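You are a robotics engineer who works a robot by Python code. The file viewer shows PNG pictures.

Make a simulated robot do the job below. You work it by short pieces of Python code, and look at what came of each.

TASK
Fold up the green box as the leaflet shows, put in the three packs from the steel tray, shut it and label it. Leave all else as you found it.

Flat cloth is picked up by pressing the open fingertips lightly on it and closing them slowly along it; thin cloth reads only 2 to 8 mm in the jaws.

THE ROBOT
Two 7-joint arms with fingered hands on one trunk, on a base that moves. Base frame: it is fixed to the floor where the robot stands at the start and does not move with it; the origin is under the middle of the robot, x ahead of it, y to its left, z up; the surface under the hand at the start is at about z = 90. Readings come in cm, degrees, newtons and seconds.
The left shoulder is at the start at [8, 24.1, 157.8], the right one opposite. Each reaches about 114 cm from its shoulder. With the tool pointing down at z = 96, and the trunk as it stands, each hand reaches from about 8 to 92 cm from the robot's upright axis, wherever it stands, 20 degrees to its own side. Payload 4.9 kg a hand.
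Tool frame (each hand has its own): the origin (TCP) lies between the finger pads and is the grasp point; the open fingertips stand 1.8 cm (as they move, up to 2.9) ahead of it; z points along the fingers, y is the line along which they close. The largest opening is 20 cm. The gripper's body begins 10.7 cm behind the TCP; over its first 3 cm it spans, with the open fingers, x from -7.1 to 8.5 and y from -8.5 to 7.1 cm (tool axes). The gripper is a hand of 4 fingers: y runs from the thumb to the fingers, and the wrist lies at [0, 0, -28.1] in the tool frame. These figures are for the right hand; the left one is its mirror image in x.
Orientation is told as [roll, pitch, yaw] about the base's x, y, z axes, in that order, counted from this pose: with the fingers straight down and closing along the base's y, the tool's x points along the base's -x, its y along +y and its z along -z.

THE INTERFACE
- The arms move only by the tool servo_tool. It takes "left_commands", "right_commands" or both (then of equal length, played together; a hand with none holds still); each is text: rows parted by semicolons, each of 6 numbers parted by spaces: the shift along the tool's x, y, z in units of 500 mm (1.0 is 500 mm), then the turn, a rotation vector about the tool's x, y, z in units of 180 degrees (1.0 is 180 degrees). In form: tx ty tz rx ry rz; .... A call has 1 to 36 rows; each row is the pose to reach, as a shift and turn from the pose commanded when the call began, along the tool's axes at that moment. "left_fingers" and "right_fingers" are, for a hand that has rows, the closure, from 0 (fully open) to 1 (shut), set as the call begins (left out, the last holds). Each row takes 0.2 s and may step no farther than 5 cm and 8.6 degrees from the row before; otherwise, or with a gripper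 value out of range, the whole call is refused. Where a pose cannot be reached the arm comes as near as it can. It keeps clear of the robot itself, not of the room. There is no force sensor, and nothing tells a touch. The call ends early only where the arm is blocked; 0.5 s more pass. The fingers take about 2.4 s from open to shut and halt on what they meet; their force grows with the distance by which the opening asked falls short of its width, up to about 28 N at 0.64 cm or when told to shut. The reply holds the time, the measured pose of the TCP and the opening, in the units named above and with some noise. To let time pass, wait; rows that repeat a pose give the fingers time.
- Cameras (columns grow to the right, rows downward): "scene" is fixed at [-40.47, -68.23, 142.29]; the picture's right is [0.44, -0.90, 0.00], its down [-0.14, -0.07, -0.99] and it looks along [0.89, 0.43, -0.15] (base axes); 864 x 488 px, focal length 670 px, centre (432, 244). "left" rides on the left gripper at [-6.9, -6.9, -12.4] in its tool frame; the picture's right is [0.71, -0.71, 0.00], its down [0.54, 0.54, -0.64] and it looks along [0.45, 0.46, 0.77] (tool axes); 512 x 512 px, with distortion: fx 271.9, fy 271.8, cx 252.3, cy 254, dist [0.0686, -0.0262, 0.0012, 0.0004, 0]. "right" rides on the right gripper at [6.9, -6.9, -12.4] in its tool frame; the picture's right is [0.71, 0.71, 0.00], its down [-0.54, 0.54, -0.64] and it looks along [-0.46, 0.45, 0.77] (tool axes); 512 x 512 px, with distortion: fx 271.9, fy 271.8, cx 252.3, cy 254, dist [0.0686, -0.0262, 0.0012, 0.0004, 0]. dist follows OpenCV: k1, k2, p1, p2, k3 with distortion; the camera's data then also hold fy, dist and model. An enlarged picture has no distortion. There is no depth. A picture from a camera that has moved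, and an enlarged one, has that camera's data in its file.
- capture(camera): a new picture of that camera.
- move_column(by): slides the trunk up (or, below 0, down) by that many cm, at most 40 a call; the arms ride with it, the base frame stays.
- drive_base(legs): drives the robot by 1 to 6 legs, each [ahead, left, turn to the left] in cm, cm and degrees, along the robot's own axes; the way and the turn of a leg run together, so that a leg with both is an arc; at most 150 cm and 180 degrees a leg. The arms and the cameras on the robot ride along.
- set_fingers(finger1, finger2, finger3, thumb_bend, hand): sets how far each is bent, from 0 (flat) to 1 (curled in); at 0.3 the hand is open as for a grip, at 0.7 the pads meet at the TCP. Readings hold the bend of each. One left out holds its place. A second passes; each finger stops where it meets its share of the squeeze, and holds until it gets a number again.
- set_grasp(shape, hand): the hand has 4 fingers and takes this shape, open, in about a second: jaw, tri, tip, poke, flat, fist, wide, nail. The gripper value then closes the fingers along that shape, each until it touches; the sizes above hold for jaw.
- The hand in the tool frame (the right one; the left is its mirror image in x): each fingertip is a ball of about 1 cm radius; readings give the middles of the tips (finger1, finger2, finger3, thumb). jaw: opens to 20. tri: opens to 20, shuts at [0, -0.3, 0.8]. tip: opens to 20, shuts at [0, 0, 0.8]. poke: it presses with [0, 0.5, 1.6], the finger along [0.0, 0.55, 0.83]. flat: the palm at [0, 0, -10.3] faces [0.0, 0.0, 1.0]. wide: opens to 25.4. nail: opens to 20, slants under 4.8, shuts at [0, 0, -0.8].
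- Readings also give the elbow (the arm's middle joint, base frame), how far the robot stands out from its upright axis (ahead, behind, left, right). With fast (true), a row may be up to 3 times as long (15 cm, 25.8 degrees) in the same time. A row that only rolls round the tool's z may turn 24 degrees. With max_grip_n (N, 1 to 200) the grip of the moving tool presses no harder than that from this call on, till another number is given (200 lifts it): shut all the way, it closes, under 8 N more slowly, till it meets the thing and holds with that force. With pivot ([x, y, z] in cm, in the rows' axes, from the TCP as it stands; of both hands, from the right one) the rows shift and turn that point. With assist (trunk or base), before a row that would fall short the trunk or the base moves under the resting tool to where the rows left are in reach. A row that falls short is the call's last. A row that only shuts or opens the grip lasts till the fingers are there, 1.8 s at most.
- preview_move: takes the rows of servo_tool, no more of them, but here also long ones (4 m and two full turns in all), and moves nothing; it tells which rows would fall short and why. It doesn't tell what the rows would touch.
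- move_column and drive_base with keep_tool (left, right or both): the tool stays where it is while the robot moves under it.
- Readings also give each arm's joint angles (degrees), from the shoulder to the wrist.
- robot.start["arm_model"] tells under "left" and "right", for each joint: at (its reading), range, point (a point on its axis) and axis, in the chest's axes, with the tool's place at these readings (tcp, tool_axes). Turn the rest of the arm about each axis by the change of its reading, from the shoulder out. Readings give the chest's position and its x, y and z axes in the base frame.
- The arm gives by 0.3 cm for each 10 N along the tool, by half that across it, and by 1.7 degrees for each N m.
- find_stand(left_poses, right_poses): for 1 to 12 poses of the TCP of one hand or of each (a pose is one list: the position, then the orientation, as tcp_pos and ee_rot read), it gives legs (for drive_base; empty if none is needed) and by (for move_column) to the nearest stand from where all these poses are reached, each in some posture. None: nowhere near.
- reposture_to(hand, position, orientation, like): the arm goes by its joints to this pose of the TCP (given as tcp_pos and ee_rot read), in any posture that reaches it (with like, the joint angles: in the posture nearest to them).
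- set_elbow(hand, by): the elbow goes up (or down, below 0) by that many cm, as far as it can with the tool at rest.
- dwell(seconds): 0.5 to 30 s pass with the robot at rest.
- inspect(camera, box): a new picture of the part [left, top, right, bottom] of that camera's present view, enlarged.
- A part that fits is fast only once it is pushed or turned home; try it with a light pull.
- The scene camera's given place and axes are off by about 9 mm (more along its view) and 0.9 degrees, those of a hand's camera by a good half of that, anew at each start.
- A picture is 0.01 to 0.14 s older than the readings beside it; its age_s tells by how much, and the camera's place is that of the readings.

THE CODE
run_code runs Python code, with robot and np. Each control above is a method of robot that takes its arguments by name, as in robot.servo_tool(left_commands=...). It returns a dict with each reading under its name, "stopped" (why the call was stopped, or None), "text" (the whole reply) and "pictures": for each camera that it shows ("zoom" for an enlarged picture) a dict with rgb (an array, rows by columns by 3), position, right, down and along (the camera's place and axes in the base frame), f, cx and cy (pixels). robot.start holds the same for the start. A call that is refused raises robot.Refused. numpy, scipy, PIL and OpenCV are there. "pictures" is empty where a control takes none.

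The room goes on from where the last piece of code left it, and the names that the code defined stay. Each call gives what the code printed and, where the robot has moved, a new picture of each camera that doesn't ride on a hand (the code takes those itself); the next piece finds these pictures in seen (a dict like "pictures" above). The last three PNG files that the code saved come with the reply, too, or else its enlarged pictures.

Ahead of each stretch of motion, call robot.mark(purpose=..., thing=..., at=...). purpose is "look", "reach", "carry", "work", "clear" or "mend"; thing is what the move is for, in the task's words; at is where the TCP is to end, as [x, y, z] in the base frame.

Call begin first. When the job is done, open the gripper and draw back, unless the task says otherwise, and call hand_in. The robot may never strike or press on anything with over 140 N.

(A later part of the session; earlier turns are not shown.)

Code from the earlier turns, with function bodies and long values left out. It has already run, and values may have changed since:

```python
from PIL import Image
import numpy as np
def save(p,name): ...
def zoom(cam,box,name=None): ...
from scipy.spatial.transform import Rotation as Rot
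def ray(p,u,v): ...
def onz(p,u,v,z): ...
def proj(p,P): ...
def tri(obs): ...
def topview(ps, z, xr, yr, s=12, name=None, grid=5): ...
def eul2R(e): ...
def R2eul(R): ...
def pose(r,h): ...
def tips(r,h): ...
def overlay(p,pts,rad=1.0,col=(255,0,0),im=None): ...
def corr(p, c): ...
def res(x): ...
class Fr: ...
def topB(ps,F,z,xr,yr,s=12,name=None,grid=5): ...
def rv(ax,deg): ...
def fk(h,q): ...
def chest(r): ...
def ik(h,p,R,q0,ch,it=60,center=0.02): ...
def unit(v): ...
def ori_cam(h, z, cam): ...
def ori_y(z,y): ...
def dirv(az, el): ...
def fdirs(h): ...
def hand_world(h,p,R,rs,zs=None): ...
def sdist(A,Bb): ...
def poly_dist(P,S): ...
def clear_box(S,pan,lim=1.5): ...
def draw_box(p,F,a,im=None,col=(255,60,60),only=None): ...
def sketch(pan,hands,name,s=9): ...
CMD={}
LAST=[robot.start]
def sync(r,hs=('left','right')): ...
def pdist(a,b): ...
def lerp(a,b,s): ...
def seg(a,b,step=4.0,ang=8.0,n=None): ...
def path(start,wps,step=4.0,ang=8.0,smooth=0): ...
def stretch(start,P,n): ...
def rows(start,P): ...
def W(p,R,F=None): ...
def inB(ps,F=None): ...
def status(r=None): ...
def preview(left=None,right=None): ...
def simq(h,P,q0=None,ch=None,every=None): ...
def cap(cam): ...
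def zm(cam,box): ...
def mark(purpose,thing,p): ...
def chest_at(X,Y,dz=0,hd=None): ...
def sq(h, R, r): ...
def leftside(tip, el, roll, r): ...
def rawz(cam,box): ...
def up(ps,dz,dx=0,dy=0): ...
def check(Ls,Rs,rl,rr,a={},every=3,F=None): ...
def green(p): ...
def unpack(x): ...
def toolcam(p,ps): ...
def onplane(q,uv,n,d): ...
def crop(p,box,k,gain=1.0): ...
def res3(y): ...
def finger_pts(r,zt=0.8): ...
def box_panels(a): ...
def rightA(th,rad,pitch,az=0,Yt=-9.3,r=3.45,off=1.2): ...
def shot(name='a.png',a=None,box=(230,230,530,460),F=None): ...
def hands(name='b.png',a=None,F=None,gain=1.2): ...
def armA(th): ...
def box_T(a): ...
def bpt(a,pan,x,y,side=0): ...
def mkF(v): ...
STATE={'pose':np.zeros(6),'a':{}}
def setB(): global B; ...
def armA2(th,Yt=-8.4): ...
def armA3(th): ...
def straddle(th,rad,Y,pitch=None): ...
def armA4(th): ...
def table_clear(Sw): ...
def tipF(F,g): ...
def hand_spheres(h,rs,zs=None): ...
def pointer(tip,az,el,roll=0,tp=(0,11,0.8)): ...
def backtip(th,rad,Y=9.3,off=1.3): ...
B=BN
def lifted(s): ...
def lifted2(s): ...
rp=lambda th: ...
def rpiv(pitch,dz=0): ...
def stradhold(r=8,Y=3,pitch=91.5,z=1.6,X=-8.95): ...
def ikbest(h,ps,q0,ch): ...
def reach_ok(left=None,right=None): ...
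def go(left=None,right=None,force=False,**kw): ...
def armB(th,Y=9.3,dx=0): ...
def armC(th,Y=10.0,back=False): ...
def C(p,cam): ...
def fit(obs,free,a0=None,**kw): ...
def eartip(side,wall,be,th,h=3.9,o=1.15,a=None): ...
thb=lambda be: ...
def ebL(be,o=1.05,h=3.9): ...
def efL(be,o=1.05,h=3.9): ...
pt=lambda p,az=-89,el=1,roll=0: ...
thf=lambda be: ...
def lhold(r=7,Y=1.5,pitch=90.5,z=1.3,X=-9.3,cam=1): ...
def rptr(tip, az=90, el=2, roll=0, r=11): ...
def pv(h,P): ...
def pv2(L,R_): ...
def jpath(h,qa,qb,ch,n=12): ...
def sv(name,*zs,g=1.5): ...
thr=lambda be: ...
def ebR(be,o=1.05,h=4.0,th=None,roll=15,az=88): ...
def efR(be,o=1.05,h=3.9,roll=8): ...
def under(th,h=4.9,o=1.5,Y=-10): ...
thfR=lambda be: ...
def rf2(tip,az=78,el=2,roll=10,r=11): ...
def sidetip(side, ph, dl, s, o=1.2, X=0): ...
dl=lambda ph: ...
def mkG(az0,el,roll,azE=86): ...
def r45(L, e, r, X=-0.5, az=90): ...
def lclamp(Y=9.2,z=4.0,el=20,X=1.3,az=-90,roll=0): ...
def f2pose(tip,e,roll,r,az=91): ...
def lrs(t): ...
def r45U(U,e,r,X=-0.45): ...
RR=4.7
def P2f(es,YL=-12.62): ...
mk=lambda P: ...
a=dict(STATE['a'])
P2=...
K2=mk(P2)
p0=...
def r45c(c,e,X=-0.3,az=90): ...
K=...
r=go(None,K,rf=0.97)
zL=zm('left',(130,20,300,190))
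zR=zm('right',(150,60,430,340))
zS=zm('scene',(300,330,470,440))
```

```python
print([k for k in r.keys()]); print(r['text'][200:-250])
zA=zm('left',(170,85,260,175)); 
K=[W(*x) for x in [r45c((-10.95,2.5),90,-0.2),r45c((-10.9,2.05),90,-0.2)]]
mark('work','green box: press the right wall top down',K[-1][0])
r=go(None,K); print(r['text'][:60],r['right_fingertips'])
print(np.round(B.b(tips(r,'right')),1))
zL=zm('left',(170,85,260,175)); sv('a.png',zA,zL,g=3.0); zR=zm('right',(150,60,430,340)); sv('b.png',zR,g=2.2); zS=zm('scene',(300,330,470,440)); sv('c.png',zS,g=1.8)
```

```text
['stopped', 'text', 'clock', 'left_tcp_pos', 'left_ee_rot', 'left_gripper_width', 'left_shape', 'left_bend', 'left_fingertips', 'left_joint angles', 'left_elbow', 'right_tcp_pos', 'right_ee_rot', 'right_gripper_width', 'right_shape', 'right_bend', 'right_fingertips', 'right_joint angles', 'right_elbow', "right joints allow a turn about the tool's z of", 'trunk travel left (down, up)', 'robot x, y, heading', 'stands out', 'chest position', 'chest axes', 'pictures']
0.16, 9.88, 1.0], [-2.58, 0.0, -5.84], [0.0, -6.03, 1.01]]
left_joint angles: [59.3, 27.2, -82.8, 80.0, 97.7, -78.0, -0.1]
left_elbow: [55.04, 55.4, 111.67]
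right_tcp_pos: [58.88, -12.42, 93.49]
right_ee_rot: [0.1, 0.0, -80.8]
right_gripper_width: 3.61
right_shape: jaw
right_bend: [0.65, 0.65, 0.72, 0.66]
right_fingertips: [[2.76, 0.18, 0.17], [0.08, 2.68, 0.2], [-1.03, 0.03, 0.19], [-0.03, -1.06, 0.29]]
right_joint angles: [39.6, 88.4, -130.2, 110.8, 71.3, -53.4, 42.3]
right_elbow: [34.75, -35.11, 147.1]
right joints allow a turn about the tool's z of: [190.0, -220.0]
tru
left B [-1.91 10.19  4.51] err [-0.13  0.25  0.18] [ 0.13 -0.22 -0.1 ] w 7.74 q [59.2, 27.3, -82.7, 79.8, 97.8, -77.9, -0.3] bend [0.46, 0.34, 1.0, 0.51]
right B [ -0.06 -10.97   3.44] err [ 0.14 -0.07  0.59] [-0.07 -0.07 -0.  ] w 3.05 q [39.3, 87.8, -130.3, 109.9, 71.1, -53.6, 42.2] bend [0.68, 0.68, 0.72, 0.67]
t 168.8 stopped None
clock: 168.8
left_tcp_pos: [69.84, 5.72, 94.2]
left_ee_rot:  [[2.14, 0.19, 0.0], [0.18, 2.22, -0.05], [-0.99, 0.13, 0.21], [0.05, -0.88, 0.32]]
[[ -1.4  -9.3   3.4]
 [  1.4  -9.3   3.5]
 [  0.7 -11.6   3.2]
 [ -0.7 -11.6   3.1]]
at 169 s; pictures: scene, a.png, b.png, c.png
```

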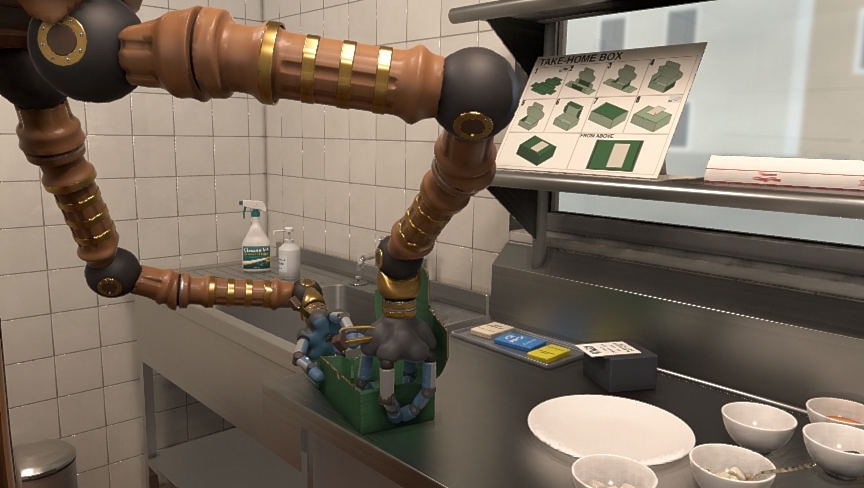

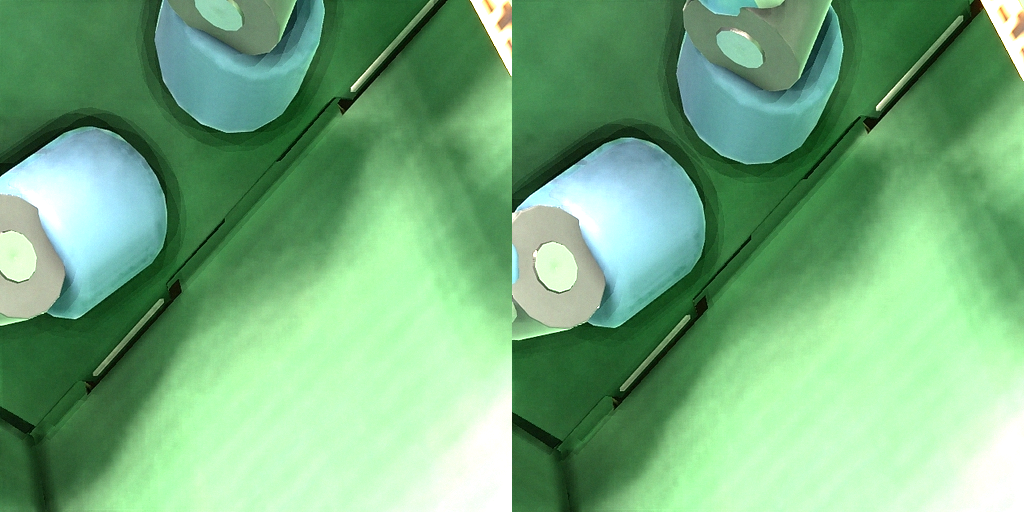

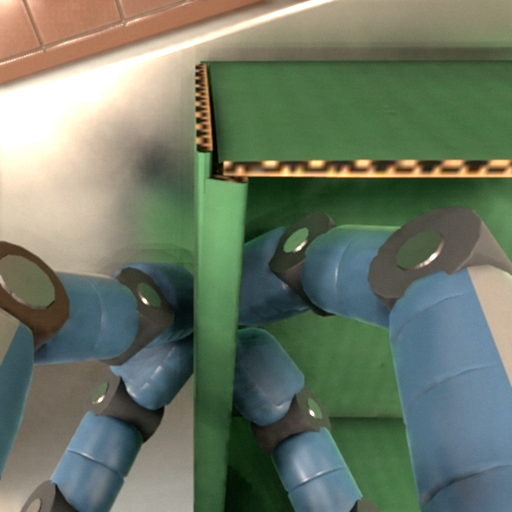

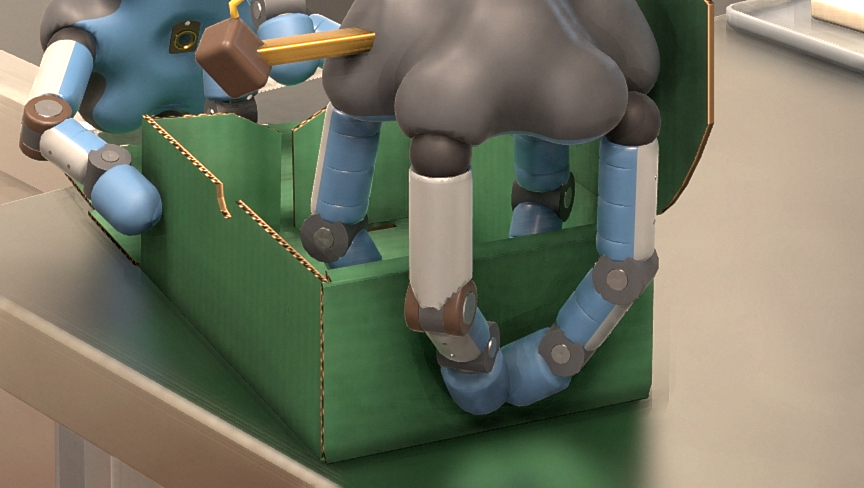

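```python
import cv2
def strip(zz,p0,p1,h=45,k=3.2,gam=0.6,g=1.0):
    p0,p1=np.array(p0,float),np.array(p1,float); u=(p1-p0)/np.linalg.norm(p1-p0); v=np.array([-u[1],u[0]]); L=np.linalg.norm(p1-p0)
    M=np.array([[u[0]/k,v[0]/k,p0[0]-v[0]*h],[u[1]/k,v[1]/k,p0[1]-v[1]*h]])
    im=cv2.warpAffine(zz,M,(int(L*k),int(2*h*k)),flags=cv2.INTER_CUBIC|cv2.WARP_INVERSE_MAP)
    return np.clip(255*(g*im/255.)**gam,0,255).astype(np.uint8)
acc=np.mean([zm('left',(170,85,260,175))['rgb'].astype(float) for _ in range(3)],0)
A=strip(acc,(20,480),(250,235),gam=0.55,g=1.5); Bq=strip(acc,(250,235),(480,-10),gam=0.55,g=1.5)
Image.fromarray(np.vstack([A,Bq])).save('a.png')
# the flat left flap's tabs and the empty left slot for comparison
zq=zm('right',(400,120,500,260)); sv('b.png',zq,g=2.5)
```

```text
code152:6: RuntimeWarning: invalid value encountered in power
  return np.clip(255*(g*im/255.)**gam,0,255).astype(np.uint8)
code152:6: RuntimeWarning: invalid value encountered in cast
  return np.clip(255*(g*im/255.)**gam,0,255).astype(np.uint8)
at 169 s; pictures: a.png, b.png
```

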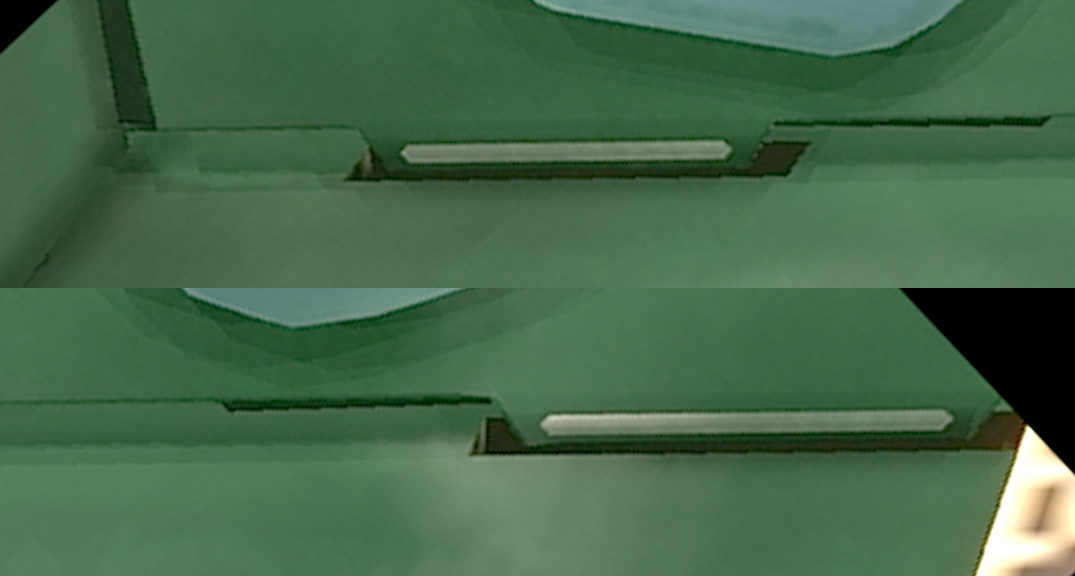

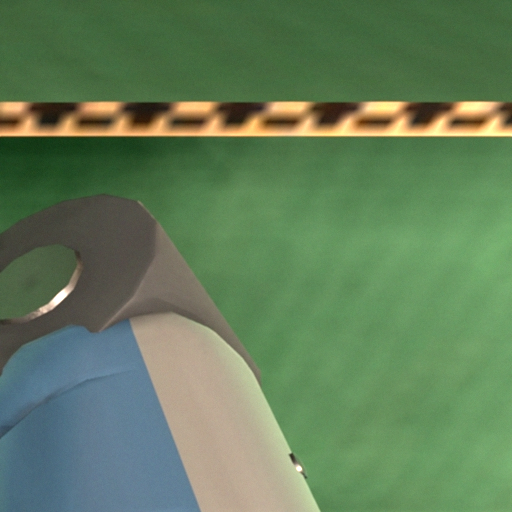

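```python
z1=zm('right',(235,95,321,181)); sv('a.png',z1,g=2.2)
z2=zm('scene',(335,360,479,441)); z3=zm('scene',(350,380,380,405)); sv('b.png',z3,g=2.0)
z4=zm('left',(90,50,190,150)); sv('c.png',z4,g=2.0)
print(np.round(B.b(z1['position']),1))
```

```text
[-10.2 -11.   15.9]
at 169 s; pictures: a.png, b.png, c.png
```

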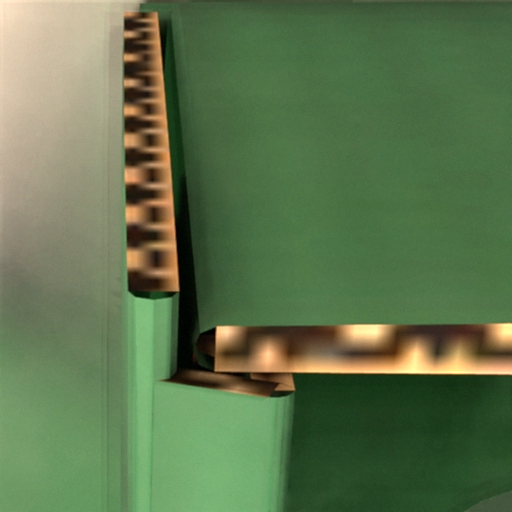

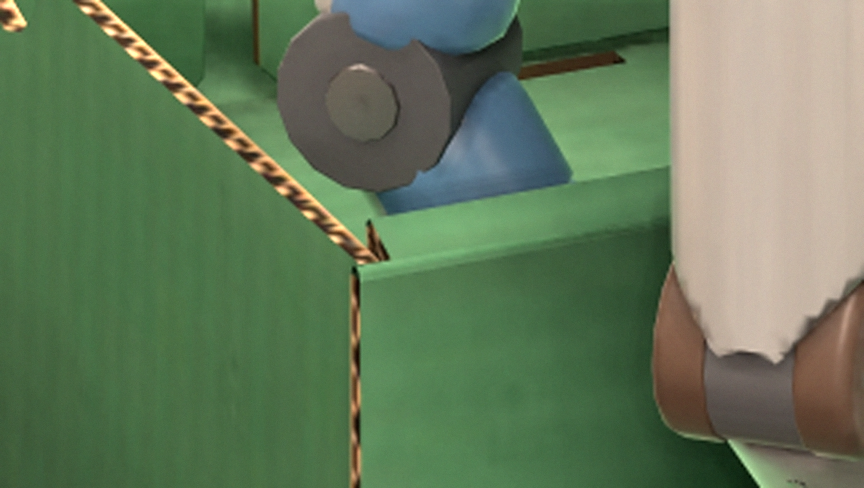

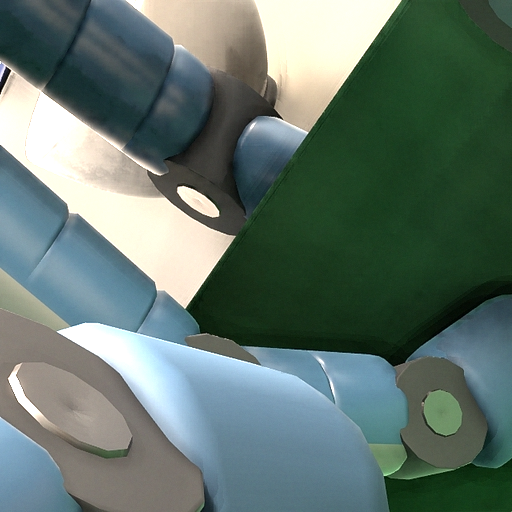

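```python
def tabview(name,cam='left',box=(170,85,260,175),pts=((20,480),(250,235),(480,-10))):
    acc=np.mean([zm(cam,box)['rgb'].astype(float) for _ in range(2)],0).clip(0,255)
    Image.fromarray(np.vstack([strip(acc,pts[0],pts[1],gam=0.55,g=1.5)[:,:1000],strip(acc,pts[1],pts[2],gam=0.55,g=1.5)[:,:1000]])).save(name)
import warnings; warnings.filterwarnings('ignore')
K=[W(*x) for x in [r45c((-10.9,1.5),90,-0.2),r45c((-10.9,1.0),90,-0.2),r45c((-10.9,1.0),90,-0.2)]]
mark('work','green box: press the right wall top down',K[-1][0])
r=go(None,K); print([k for k in r.keys() if 'left' not in k and 'right' not in k],r['right_fingertips'])
print(np.round(B.b(tips(r,'right')),1))
tabview('a.png'); sv('b.png',zm('right',(235,95,321,181)),zm('right',(150,60,430,340)),g=2.2)
```

```text
left B [-1.92 10.19  4.51] err [-0.15  0.25  0.18] [ 0.13 -0.29 -0.01] w 7.73 q [59.0, 27.3, -82.7, 79.6, 97.9, -77.9, -0.3] bend [0.46, 0.34, 1.0, 0.51]
right B [ -0.18 -10.96   2.78] err [ 0.02 -0.06  0.98] [-0.07 -0.21 -0.  ] w 3.06 q [39.3, 87.1, -130.6, 109.3, 70.5, -53.4, 42.1] bend [0.7, 0.7, 0.72, 0.67]
t 169.8 stopped None
['stopped', 'text', 'clock', 'robot x, y, heading', 'stands out', 'chest position', 'chest axes', 'pictures'] [[1.91, 0.44, -0.25], [0.49, 1.98, -0.02], [-0.88, -0.04, 0.15], [0.05, -0.88, 0.32]]
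[[ -1.2  -9.3   3. ]
 [  0.9  -9.2   2.8]
 [  0.4 -11.6   2.6]
 [ -0.8 -11.5   2.5]]
at 170 s; pictures: scene, a.png, b.png
```

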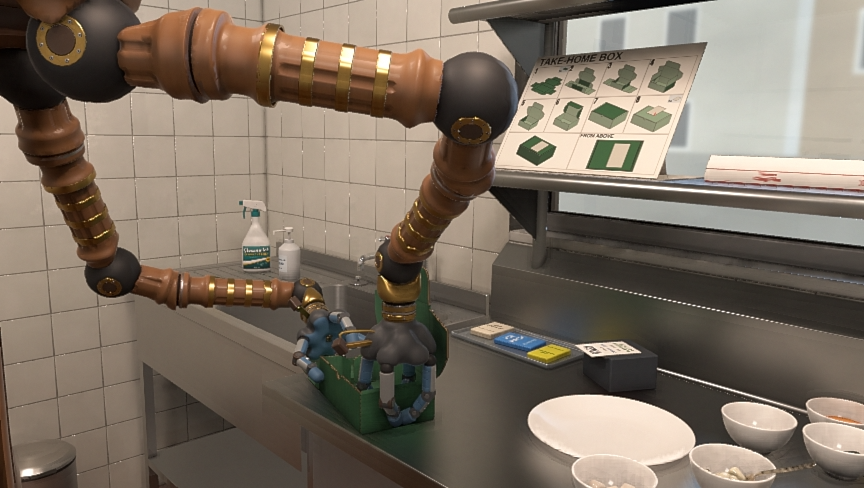

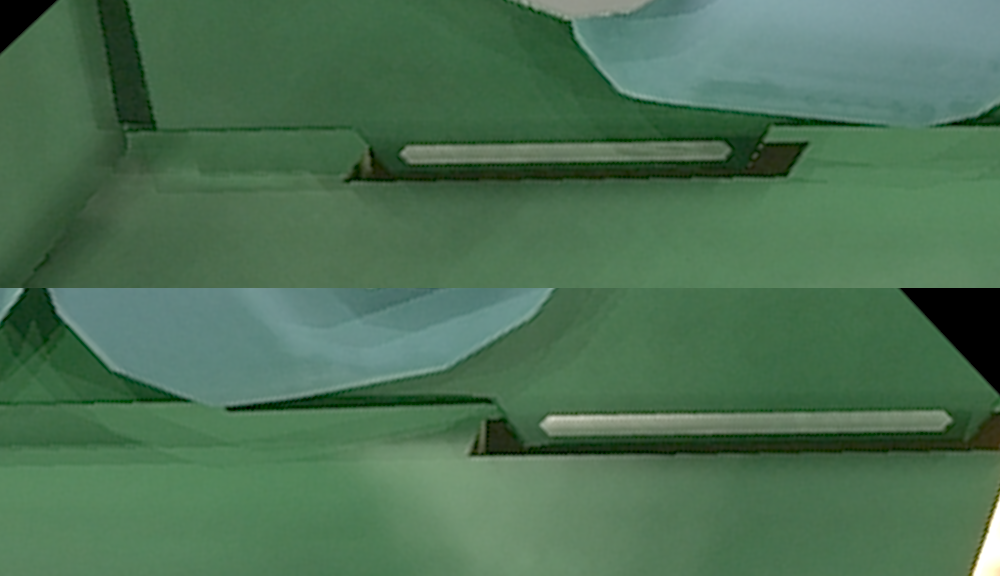

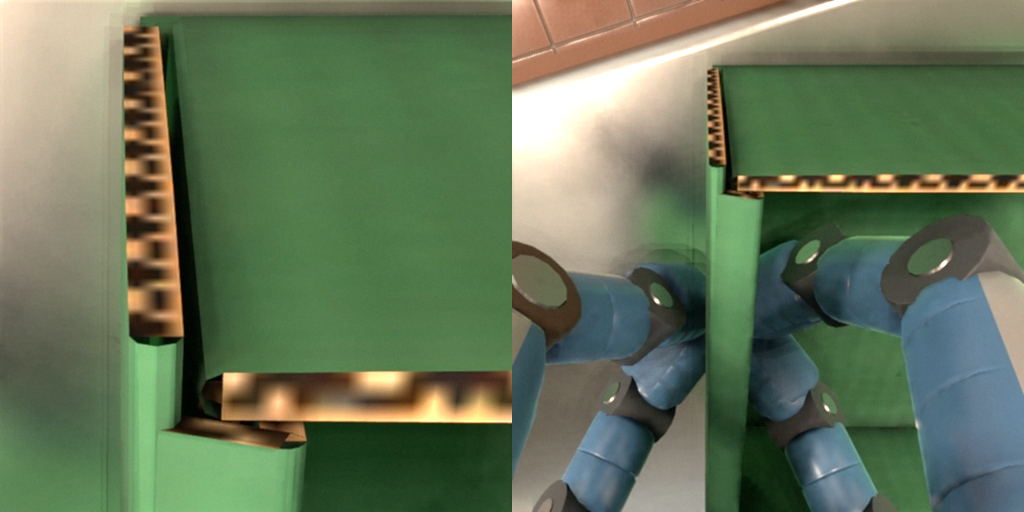

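```python
STATE['pose']=np.array([-2.62,-4.93,0,-8.9,0,0.]); setB()
a.update(oR=90,sR=75,iR=105,f=88,b=87,l=0)
pan=box_panels(a); panN={k:v for k,v in pan.items() if k not in('sR','iR','oR','efR','ebR','front')}
Rcur=inB(CMD['left'])[1]
Rh0=inB(pose(r,'right')); Rh0=(Rh0[0]+[0,0,0.3],Rh0[1])
def rpitch(th):
    c=np.array([-0.2,-10.4,3.0]); Q=rv([1,0,0],th); return c+Q@(Rh0[0]-c),Q@Rh0[1]
print(np.round(rpitch(30)[1][:,2],2))
rng=np.random.default_rng(0); LS=[7,11,'curl',10]
best={}
for th in(0,20,36):
    RH=hand_world('right',*rpitch(th),[2.1,2.1,1,1]); res_=[]
    for i in range(2500):
        az=rng.uniform(-130,10); el=rng.uniform(25,90); ro=rng.uniform(0,360); X=rng.uniform(-6.2,0)
        z_=dirv(az,el); R=rv(z_,ro)@ori_y(z_,dirv(az,el+90))
        arm=np.cross(R@np.array([0,5.5,11.8]),[0,0,1.]); mf,ma=arm@R[:,0],np.linalg.norm([arm@R[:,1],arm@R[:,2]])
        if abs(mf)>4.5 or ma>4: continue
        tip=np.array([X,-10.75,9.0]); p=tip-R@np.array([0,11,.8]); A=hand_world('left',p,R,LS)
        hh=sdist(A,RH)
        if hh<1.2: continue
        far=np.linalg.norm(A[:,:3]-tip,axis=1)>2.5
        cb=clear_box(A[far],pan,3); c=min(cb.values()) if cb else 3
        ang=pdist((p,R),(p,Rcur))[1]
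        res_.append((min(hh,3)+min(c,1.5)-ang/40-0.15*(abs(mf)+ma),hh,c,ang,az,el,ro,X,mf,ma))
    res_.sort(reverse=True); best[th]=res_
    print(th,len(res_)); [print(np.round(x,1)) for x in res_[:4]]
```

```text
[ 0.    0.5  -0.87]
0 0
20 0
36 4
[ -4.3   1.3  -1.4 120.3 -75.   41.8 337.   -0.5   4.4   3.8]
[ -5.    1.3  -1.6 170.6  -8.5  72.9 348.9  -0.3  -1.9   0.7]
[ -6.9   1.7  -3.3 169.7 -72.4  79.4 295.   -0.3  -4.5   2.2]
[ -7.4   1.7  -4.1 158.9 -72.   74.5 306.5  -0.3  -3.4   2.8]
at 170 s; pictures: none, as the robot has not moved
```

```python
from scipy.optimize import minimize
def presspose(v,R0,Yw=-10.75):
    R=Rot.from_rotvec(v[:3]).as_matrix()@R0; tip=np.array([v[3],Yw,9.0]); return tip,(tip-R@np.array([0,11,.8]),R)
def evalp(v,R0,RH,LS):
    tip,(p,R)=presspose(v,R0); A=hand_world('left',p,R,LS); hh=sdist(A,RH)
    far=np.linalg.norm(A[:,:3]-tip,axis=1)>2.6
    cb=clear_box(A[far],pan,3); c=min(cb.values()) if cb else 3
    arm=np.cross(R@np.array([0,5.5,11.8]),[0,0,1.]); mf,ma=arm@R[:,0],np.linalg.norm([arm@R[:,1],arm@R[:,2]])
    return hh,c,mf,ma,pdist((p,R),(p,Rcur))[1],cb
R0=lhold(pitch=90,cam=-1)[1]
for th in(0,20,36,48):
    RH=hand_world('right',*rpitch(th),[2.1,2.1,1,1])
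    for X0 in(-6,-1):
        def cost(v):
            hh,c,mf,ma,ang,_=evalp(v,R0,RH,LS)
            return -min(hh,2.8)-min(c,1.2)+0.4*max(0,abs(mf)-3)+0.4*max(0,ma-2.5)+ang/100+5*max(0,-6.2-v[3])
        o=minimize(cost,[-0.25,-0.25,0,X0],method='Nelder-Mead',options=dict(maxfev=160,initial_simplex=np.array([[-0.25,-0.25,0,X0]]*5)+np.vstack([np.zeros(4),np.diag([.25,.25,.3,1.5])])))
        e_=evalp(o.x,R0,RH,LS); R=presspose(o.x,R0)[1][1]
        print(th,np.round(o.x,2),np.round(e_[:5],1),e_[5],'z',np.round(R[:,2],2),'y',np.round(R[:,1],2)); best[(th,X0)]=o.x
```

```text
0 [-0.28 -0.04  0.29 -6.15] [ 0.8  3.  -7.6  2.5 63.7] {} z [ 0.08 -0.26 -0.96] y [ 0.87 -0.45  0.2 ]
0 [ 0.25  0.32  0.3  -6.2 ] [-0.5  3.  -0.4  0.2 83.8] {} z [-0.34  0.2  -0.92] y [ 0.82 -0.42 -0.39]
20 [ 0.28  0.02  0.16 -6.2 ] [-0.2  3.  -3.   2.5 91.6] {} z [-0.05  0.27 -0.96] y [ 0.81 -0.56 -0.19]
20 [-0.18  0.35  0.35 -0.87] [ 1.4  3.  -3.   4.4 59.4] {} z [-0.3  -0.24 -0.92] y [ 0.88 -0.44 -0.18]
36 [-0.34  0.59  1.85 -6.2 ] [-0.8  3.   1.5  2.5 73. ] {} z [-0.05 -0.55 -0.84] y [ 0.41  0.75 -0.52]
36 [ 0.19  0.09 -0.35 -0.16] [  1.8   3.   -3.    0.5 100.8] {} z [-0.05  0.2  -0.98] y [ 0.41 -0.89 -0.2 ]
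48 [-0.14  0.25  1.01 -6.2 ] [-0.7  3.  -3.   2.5 59. ] {} z [-0.15 -0.23 -0.96] y [ 0.96  0.2  -0.2 ]
48 [-0.02  0.47  0.77 -0.05] [ 1.7  3.  -0.2  2.5 62.6] {} z [-0.4  -0.19 -0.9 ] y [ 0.92 -0.04 -0.4 ]
at 170 s; pictures: none, as the robot has not moved
```

```python
def evalq(v,R0,RH,LS):
    tip,(p,R)=presspose(v,R0); A=hand_world('left',p,R,LS); hh=sdist(A,RH)
    far=np.linalg.norm(A[:,:3]-tip,axis=1)>2.6; Af=A[far]
    # quick box clearance: lid plane, wall tops, table
    c=min((7.0-Af[:,0]-Af[:,3])[np.abs(Af[:,1])<17.5].min(),np.min(np.where((np.abs(Af[:,0])<8.6)&(np.abs(Af[:,1])<12.6),Af[:,2]-Af[:,3]-7.6,9)))
    arm=np.cross(R@np.array([0,5.5,11.8]),[0,0,1.]); mf,ma=arm@R[:,0],np.linalg.norm([arm@R[:,1],arm@R[:,2]])
    return hh,c,mf,ma,pdist((p,R),(p,Rcur))[1]
for th in(0,15,30,42):
    RH=hand_world('right',*rpitch(th),[2.1,2.1,1,1]); out=[]
    for st in([-0.4,-0.2,0.2,-6],[-0.5,0,0.3,-1],[-0.2,-0.4,0,-5.5],[-0.4,0.1,-0.4,-0.5]):
        def cost(v):
            hh,c,mf,ma,ang=evalq(v,R0,RH,LS)
            return -min(hh,2.5)-min(c,0.8)+0.25*max(0,abs(mf)-6)+0.3*max(0,ma-3.5)+ang/100+5*max(0,-6.3-v[3])
        o=minimize(cost,st,method='Nelder-Mead',options=dict(maxfev=250,initial_simplex=np.array([st]*5)+np.vstack([np.zeros(4),np.diag([.2,.2,.3,1.0])])))
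        out.append((o.fun,o.x))
    out.sort(key=lambda t:t[0])
    for f_,x in out[:2]:
        R=presspose(x,R0)[1][1]; print(th,np.round(x,2),np.round(evalq(x,R0,RH,LS),1),'z',np.round(R[:,2],2),'y',np.round(R[:,1],2))
    best[th]=out[0][1]
```

```text
0 [-0.32  0.01  0.41 -6.3 ] [ 0.9  3.4 -7.2  3.5 57.5] z [ 0.06 -0.31 -0.95] y [ 0.93 -0.34  0.17]
0 [-0.3   0.03  0.46 -6.3 ] [ 0.8  3.4 -6.7  3.5 56.9] z [ 0.04 -0.3  -0.95] y [ 0.95 -0.3   0.13]
15 [-0.38  0.23  0.08 -0.48] [ 1.5  3.2 -6.   5.4 59.6] z [-0.2  -0.37 -0.91] y [ 0.77 -0.63  0.09]
15 [-0.34  0.13 -0.1  -0.26] [ 1.4  2.9 -7.   4.2 68.7] z [-0.15 -0.33 -0.93] y [ 0.65 -0.75  0.16]
30 [-0.25  0.12  0.44 -0.11] [ 1.8  3.5 -5.7  3.5 57.9] z [-0.06 -0.26 -0.96] y [ 0.94 -0.33  0.03]
30 [-0.26  0.11  0.45 -0.09] [ 1.8  3.5 -5.8  3.5 57.8] z [-0.05 -0.27 -0.96] y [ 0.94 -0.33  0.04]
42 [-0.26  0.1   0.61 -0.11] [ 1.8  3.5 -5.6  3.5 55.5] z [-0.02 -0.27 -0.96] y [ 0.98 -0.17  0.03]
42 [-0.23  0.16  0.61 -0.11] [ 1.8  3.5 -4.9  3.5 55.9] z [-0.08 -0.26 -0.96] y [ 0.98 -0.18 -0.03]
at 170 s; pictures: none, as the robot has not moved
```

```python
mark('clear','green box: let go of the front and back walls',CMD['left'][0])
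r=robot.set_fingers(finger2=0.285,thumb_bend=0.39,hand='left'); print(r['left_bend'],r['clock'],r['left_fingertips'],r['right_fingertips'])
print(np.round(B.b(pose(r,'right')[0]),2))
tabview('a.png'); sv('b.png',zm('right',(235,85,331,181)),zm('left',(20,0,420,400)),g=2.0); zS=zm('scene',(290,250,490,440)); sv('c.png',zS,g=1.6)
```

```text
[0.46, 0.28, 1.0, 0.4] 171.7 [[-6.96, 0.0, 0.79], [0.02, 11.28, 0.66], [-2.58, 0.0, -5.84], [0.05, -8.86, 0.81]] [[1.91, 0.44, -0.25], [0.49, 1.98, -0.02], [-0.88, -0.04, 0.15], [0.05, -0.88, 0.32]]
[ -0.09 -11.34   2.77]
at 172 s; pictures: scene, a.png, b.png, c.png
```

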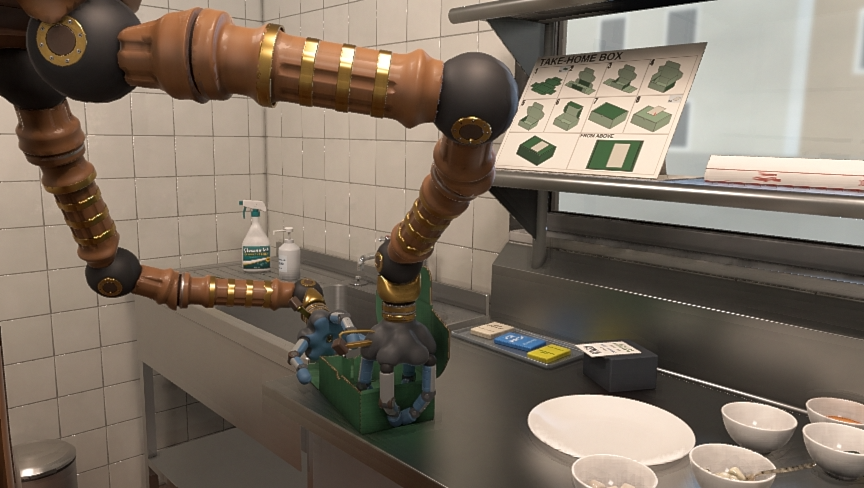

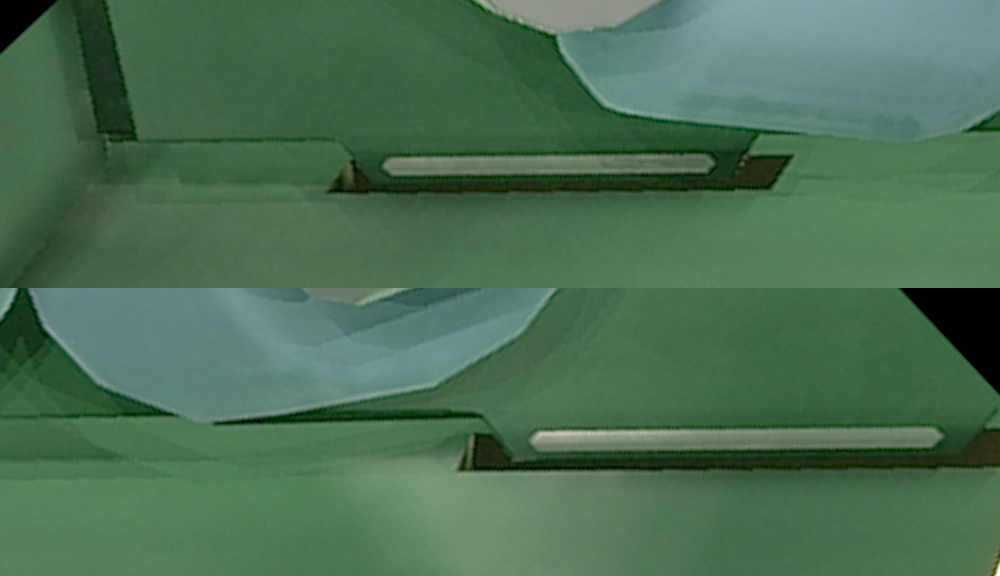

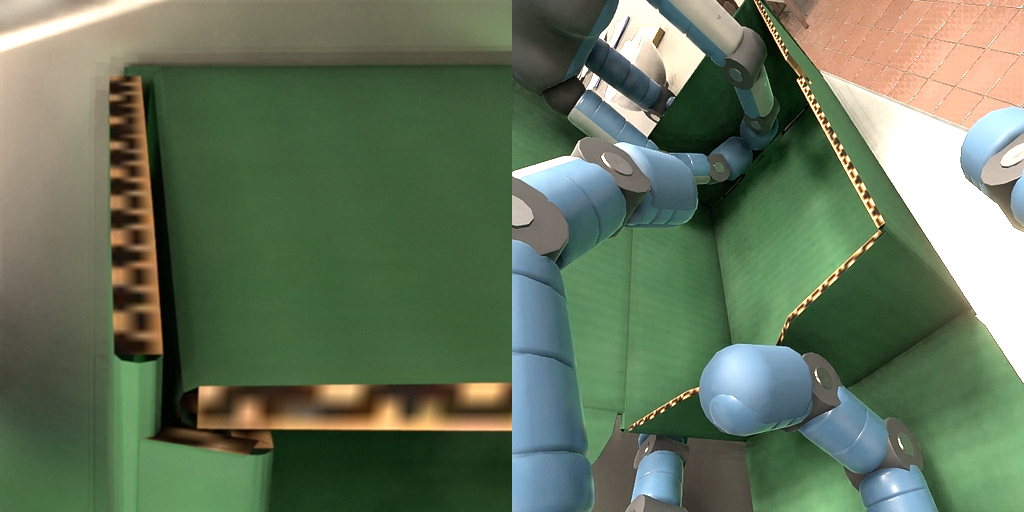

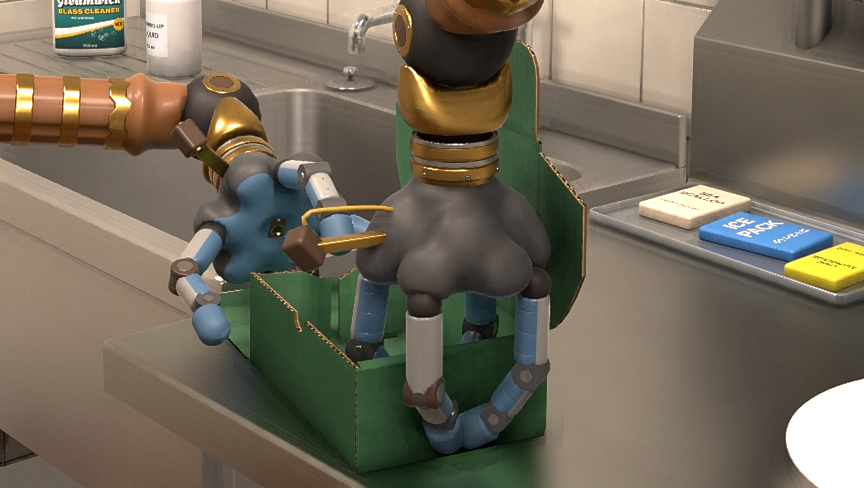

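```python
pc=inB(CMD['right']); print(np.round(pc[0],2))
K=[W(pc[0]+[0,0.15,0.7],pc[1]),W(pc[0]+[0,0.4,1.3],pc[1])]
mark('work','green box: check that the right inner wall holds',K[-1][0])
r=go(None,K,rf=0.78); print(r['right_fingertips'])
print(np.round(B.b(tips(r,'right')),1))
tabview('a.png'); sv('b.png',zm('right',(150,60,430,340)),zm('left',(130,20,300,190)),g=2.2)
```

```text
[ -0.12 -11.29   1.8 ]
left B [-1.78  9.75  4.39] err [-0.09  0.2   0.06] [ 0.11 -0.05 -0.07] w 9.7 q [59.1, 27.2, -82.8, 79.9, 97.7, -77.8, 0.0] bend [0.46, 0.28, 1.0, 0.4]
right B [ -0.09 -11.13   3.24] err [ 0.03 -0.23  0.14] [ 0.21 -0.07 -0.  ] w 5.04 q [39.3, 87.2, -130.0, 109.9, 70.7, -53.8, 42.3] bend [0.59, 0.56, 0.62, 0.61]
t 173.3 stopped None
[[3.71, 0.06, 0.85], [-0.02, 4.48, 0.92], [-3.06, -0.05, 0.81], [-0.01, -3.2, 0.78]]
[[ -2.7  -8.5   2.4]
 [  3.1  -8.    2.3]
 [  2.  -13.3   2.4]
 [ -2.3 -13.4   2.4]]
at 174 s; pictures: scene, a.png, b.png
```

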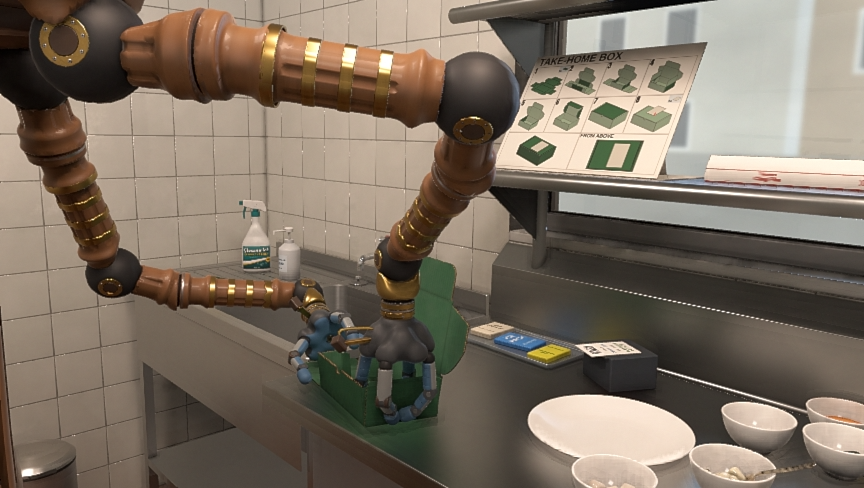

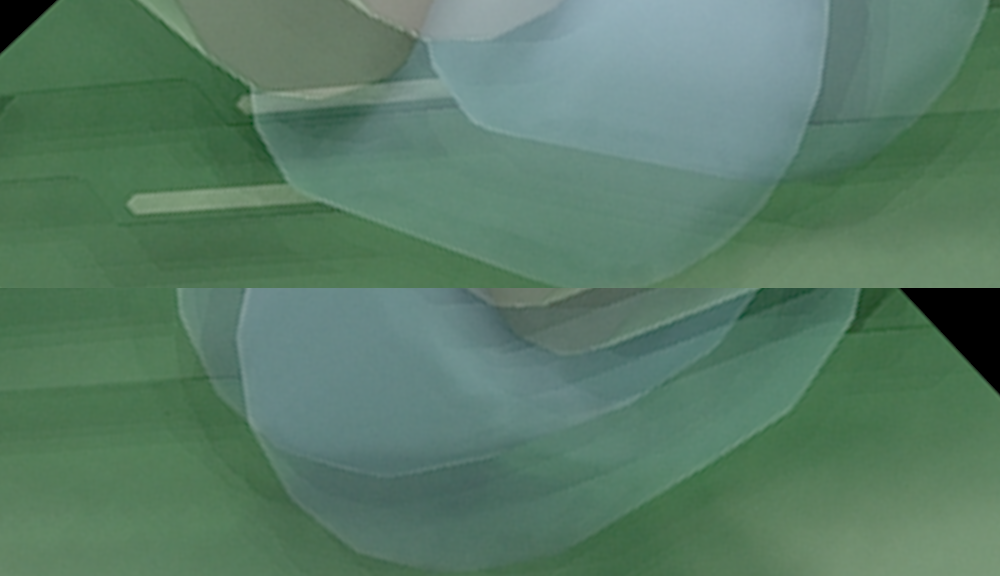

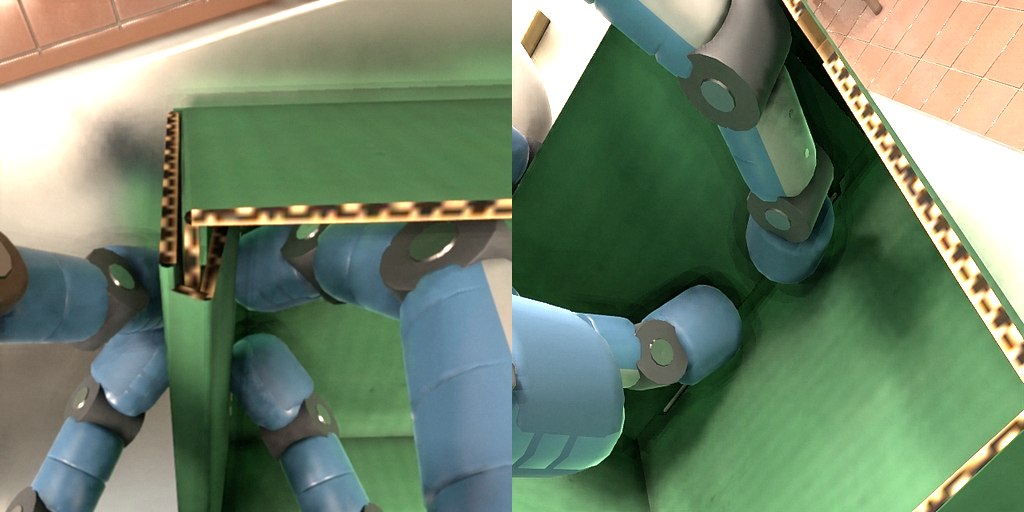

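```python
zL=zm('left',(20,0,420,400)); zR=zm('right',(110,30,430,350)); sv('a.png',zL,zR,g=2.0); zS=zm('scene',(290,250,490,440)); sv('c.png',zS,g=1.6)
zS2=zm('scene',(300,340,460,440)); sv('b.png',zS2,g=1.8)
```

```text
at 174 s; pictures: a.png, c.png, b.png
```

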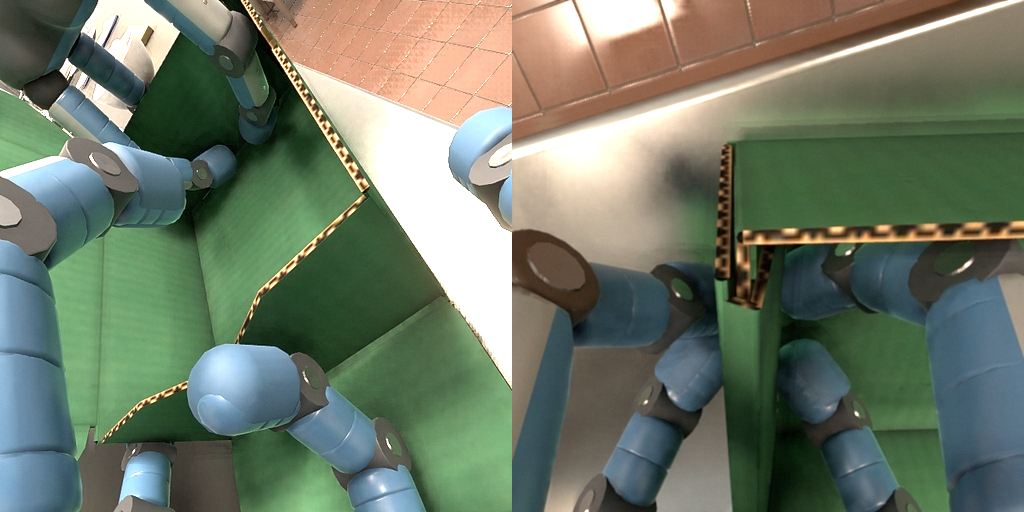

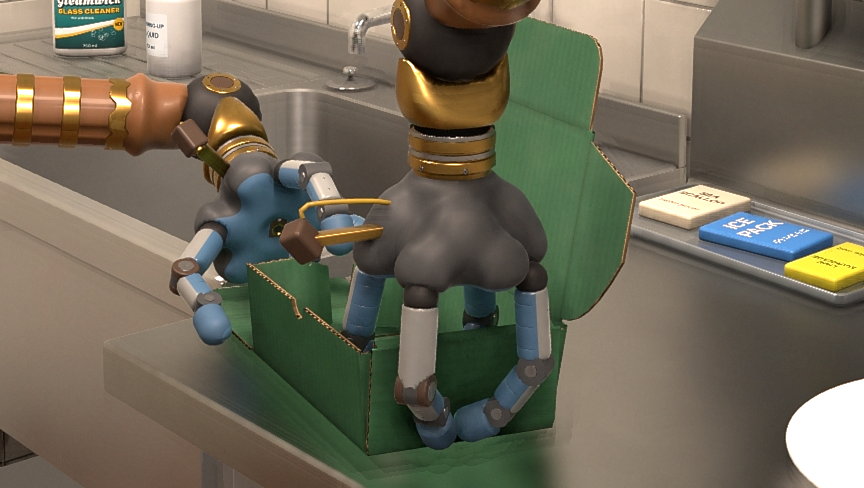

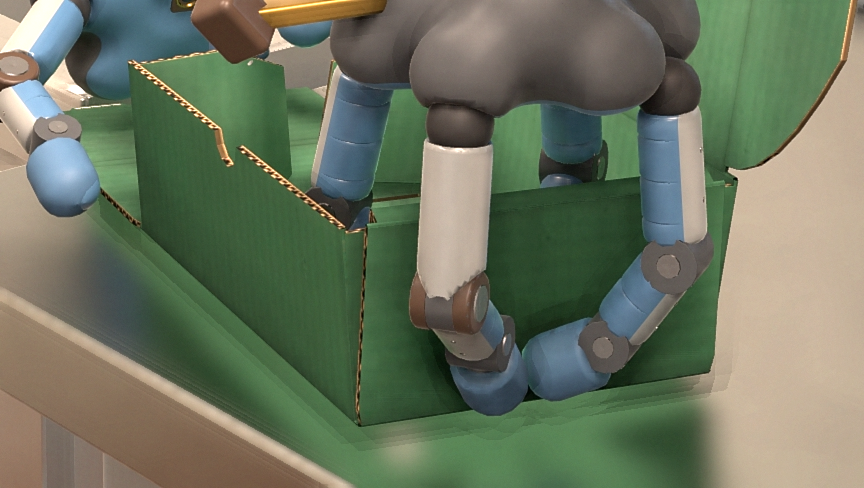

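```python
r=LAST[0]; rr=robot.preview_move(right_commands='0 0 0 0 0 0'); print(rr['text'][:400])
def rlow(th,X=0.6,Yc=-11.0,zc=1.5,yaw=0):
    p,R=r45c((Yc,zc),90-th,X,az=90+yaw); return p-R[:,2]*(-0.6),R   # tips sit at tool z about 0.2 when pinching
for th,yaw in((0,0),(8,0),(0,15),(8,15)):
    RH=hand_world('right',*r45c((-11.0,1.0),90-th,0.6,az=90+yaw),[2.1,2.1,1.5,1.5]); out=[]
    for st in([-0.32,0,0.4,-6.1],[-0.3,-0.3,0.1,-6]):
        def cost(v):
            hh,c,mf,ma,ang=evalq(v,R0,RH,LS)
            return -min(hh,2.5)-min(c,0.8)+0.2*max(0,abs(mf)-8)+0.3*max(0,ma-4)+ang/150+5*max(0,-6.2-v[3])
        o=minimize(cost,st,method='Nelder-Mead',options=dict(maxfev=250,initial_simplex=np.array([st]*5)+np.vstack([np.zeros(4),np.diag([.2,.2,.3,1.0])])))
        out.append((o.fun,o.x))
    out.sort(key=lambda t:t[0]); x=out[0][1]; best[(th,yaw)]=x
    tip,PP=presspose(x,R0); R=PP[1]; print(th,yaw,np.round(x,2),np.round(evalq(x,R0,RH,LS),1),'z',np.round(R[:,2],2),'y',np.round(R[:,1],2))
    Lp=path(CMD['left'],[W(*lclamp(Y=15,z=6,el=24,X=-2)),W(*lclamp(Y=14,z=14,el=35,X=-6)),W(PP[0]+[-3,6,3],PP[1]),W(*PP)],step=5,ang=8.5)
    print('  ',len(Lp),pv2(Lp,[W(*r45c((-11.0,1.0),90-th,0.6,az=90+yaw))])[:260])
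```

```text
every row is in reach
right fingertips at the last pose, as now bent (base frame): [[58.9, -9.3, 92.6], [61.6, -11.3, 92.7], [58.9, -13.5, 92.9], [57.4, -12.3, 92.7]]
0 0 [-0.49 -0.07  0.1  -6.19] [ 1.3  3.  -9.1  4.  60.8] z [ 0.09 -0.47 -0.88] y [ 0.76 -0.54  0.36]
   12 every row is in reach
8 0 [-0.4 -0.1  0.7 -6.2] [ 1.2  3.2 -8.   4.  53.6] z [ 0.23 -0.32 -0.92] y [ 0.97 -0.03  0.25]
   11 every row is in reach
0 15 [-0.37 -0.14  1.14 -6.2 ] [ 0.7  3.3 -7.4  4.  58.8] z [ 0.29 -0.22 -0.93] y [0.9  0.38 0.2 ]
   12 every row is in reach
8 15 [-0.4  -0.11  0.76 -6.2 ] [ 0.   3.2 -7.9  4.  53.8] z [ 0.24 -0.31 -0.92] y [0.97 0.03 0.24]
   11 every row is in reach
at 174 s; pictures: scene
```

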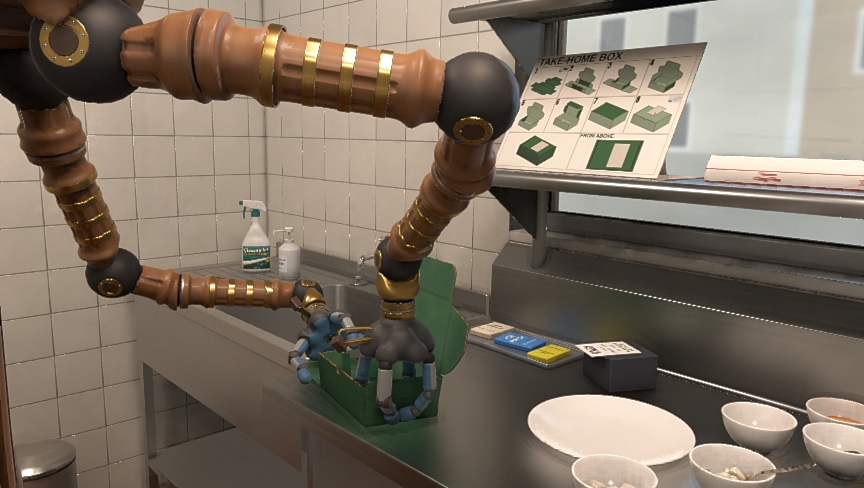

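```python
mark('mend','green box: front and back walls upright again',CMD['left'][0])
r=robot.set_fingers(finger2=0.37,thumb_bend=0.545,hand='left'); print(r['left_bend'],r['clock'],r['left_fingertips'],r['right_fingertips'])
K=[W(*x) for x in [r45c((-11.0,1.85),90.5,0.1),r45c((-11.05,1.3),91,0.25),r45c((-11.1,0.85),91,0.35)]]
mark('work','green box: press the right inner wall against the ears',K[-1][0])
r=go(None,K,rf=0.97); print(r['right_fingertips'])
print(np.round(B.b(tips(r,'right')),1)); print(np.round(B.b(tips(r,'left')),1))
sv('a.png',zm('left',(170,85,260,175)),zm('left',(20,0,420,400)),g=2.4); sv('b.png',zm('right',(235,95,341,201)),zm('right',(150,60,430,340)),g=2.2); zS=zm('scene',(300,340,460,440)); sv('c.png',zS,g=1.8)
```

```text
[0.46, 0.24, 1.0, 0.55] 175.0 [[-6.96, 0.0, 0.79], [-0.2, 11.9, 0.29], [-2.58, 0.0, -5.84], [-0.01, -4.38, 0.77]] [[3.16, 0.3, 0.91], [-0.01, 3.28, 0.97], [-3.06, -0.05, 0.81], [-0.01, -3.2, 0.78]]
left B [-1.81  9.52  4.45] err [-0.12 -0.03  0.12] [ 0.07 -0.78 -1.09] w 6.64 q [58.5, 27.6, -82.6, 79.9, 97.9, -78.2, -0.7] bend [0.46, 0.23, 1.0, 0.56]
right B [  0.53 -10.99   1.95] err [0.18 0.1  0.3 ] [ 0.22 -0.21  0.2 ] w 2.7 q [38.2, 86.8, -130.8, 108.2, 70.7, -53.6, 42.2] bend [0.71, 0.71, 0.71, 0.66]
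t 176.5 stopped None
[[1.53, 0.23, 0.23], [0.22, 1.31, 0.23], [-1.31, -0.4, 0.23], [-0.01, -1.5, 0.46]]
[[ -0.4  -9.8   1.7]
 [  1.3  -9.9   1.7]
 [  1.2 -12.2   1.7]
 [ -0.5 -12.1   1.5]]
[[-1.7  6.4 10.7]
 [10.2  9.3  4.5]
 [-1.7 14.1  8.9]
 [-6.1  8.9  4.3]]
at 176 s; pictures: scene, a.png, b.png, c.png
```

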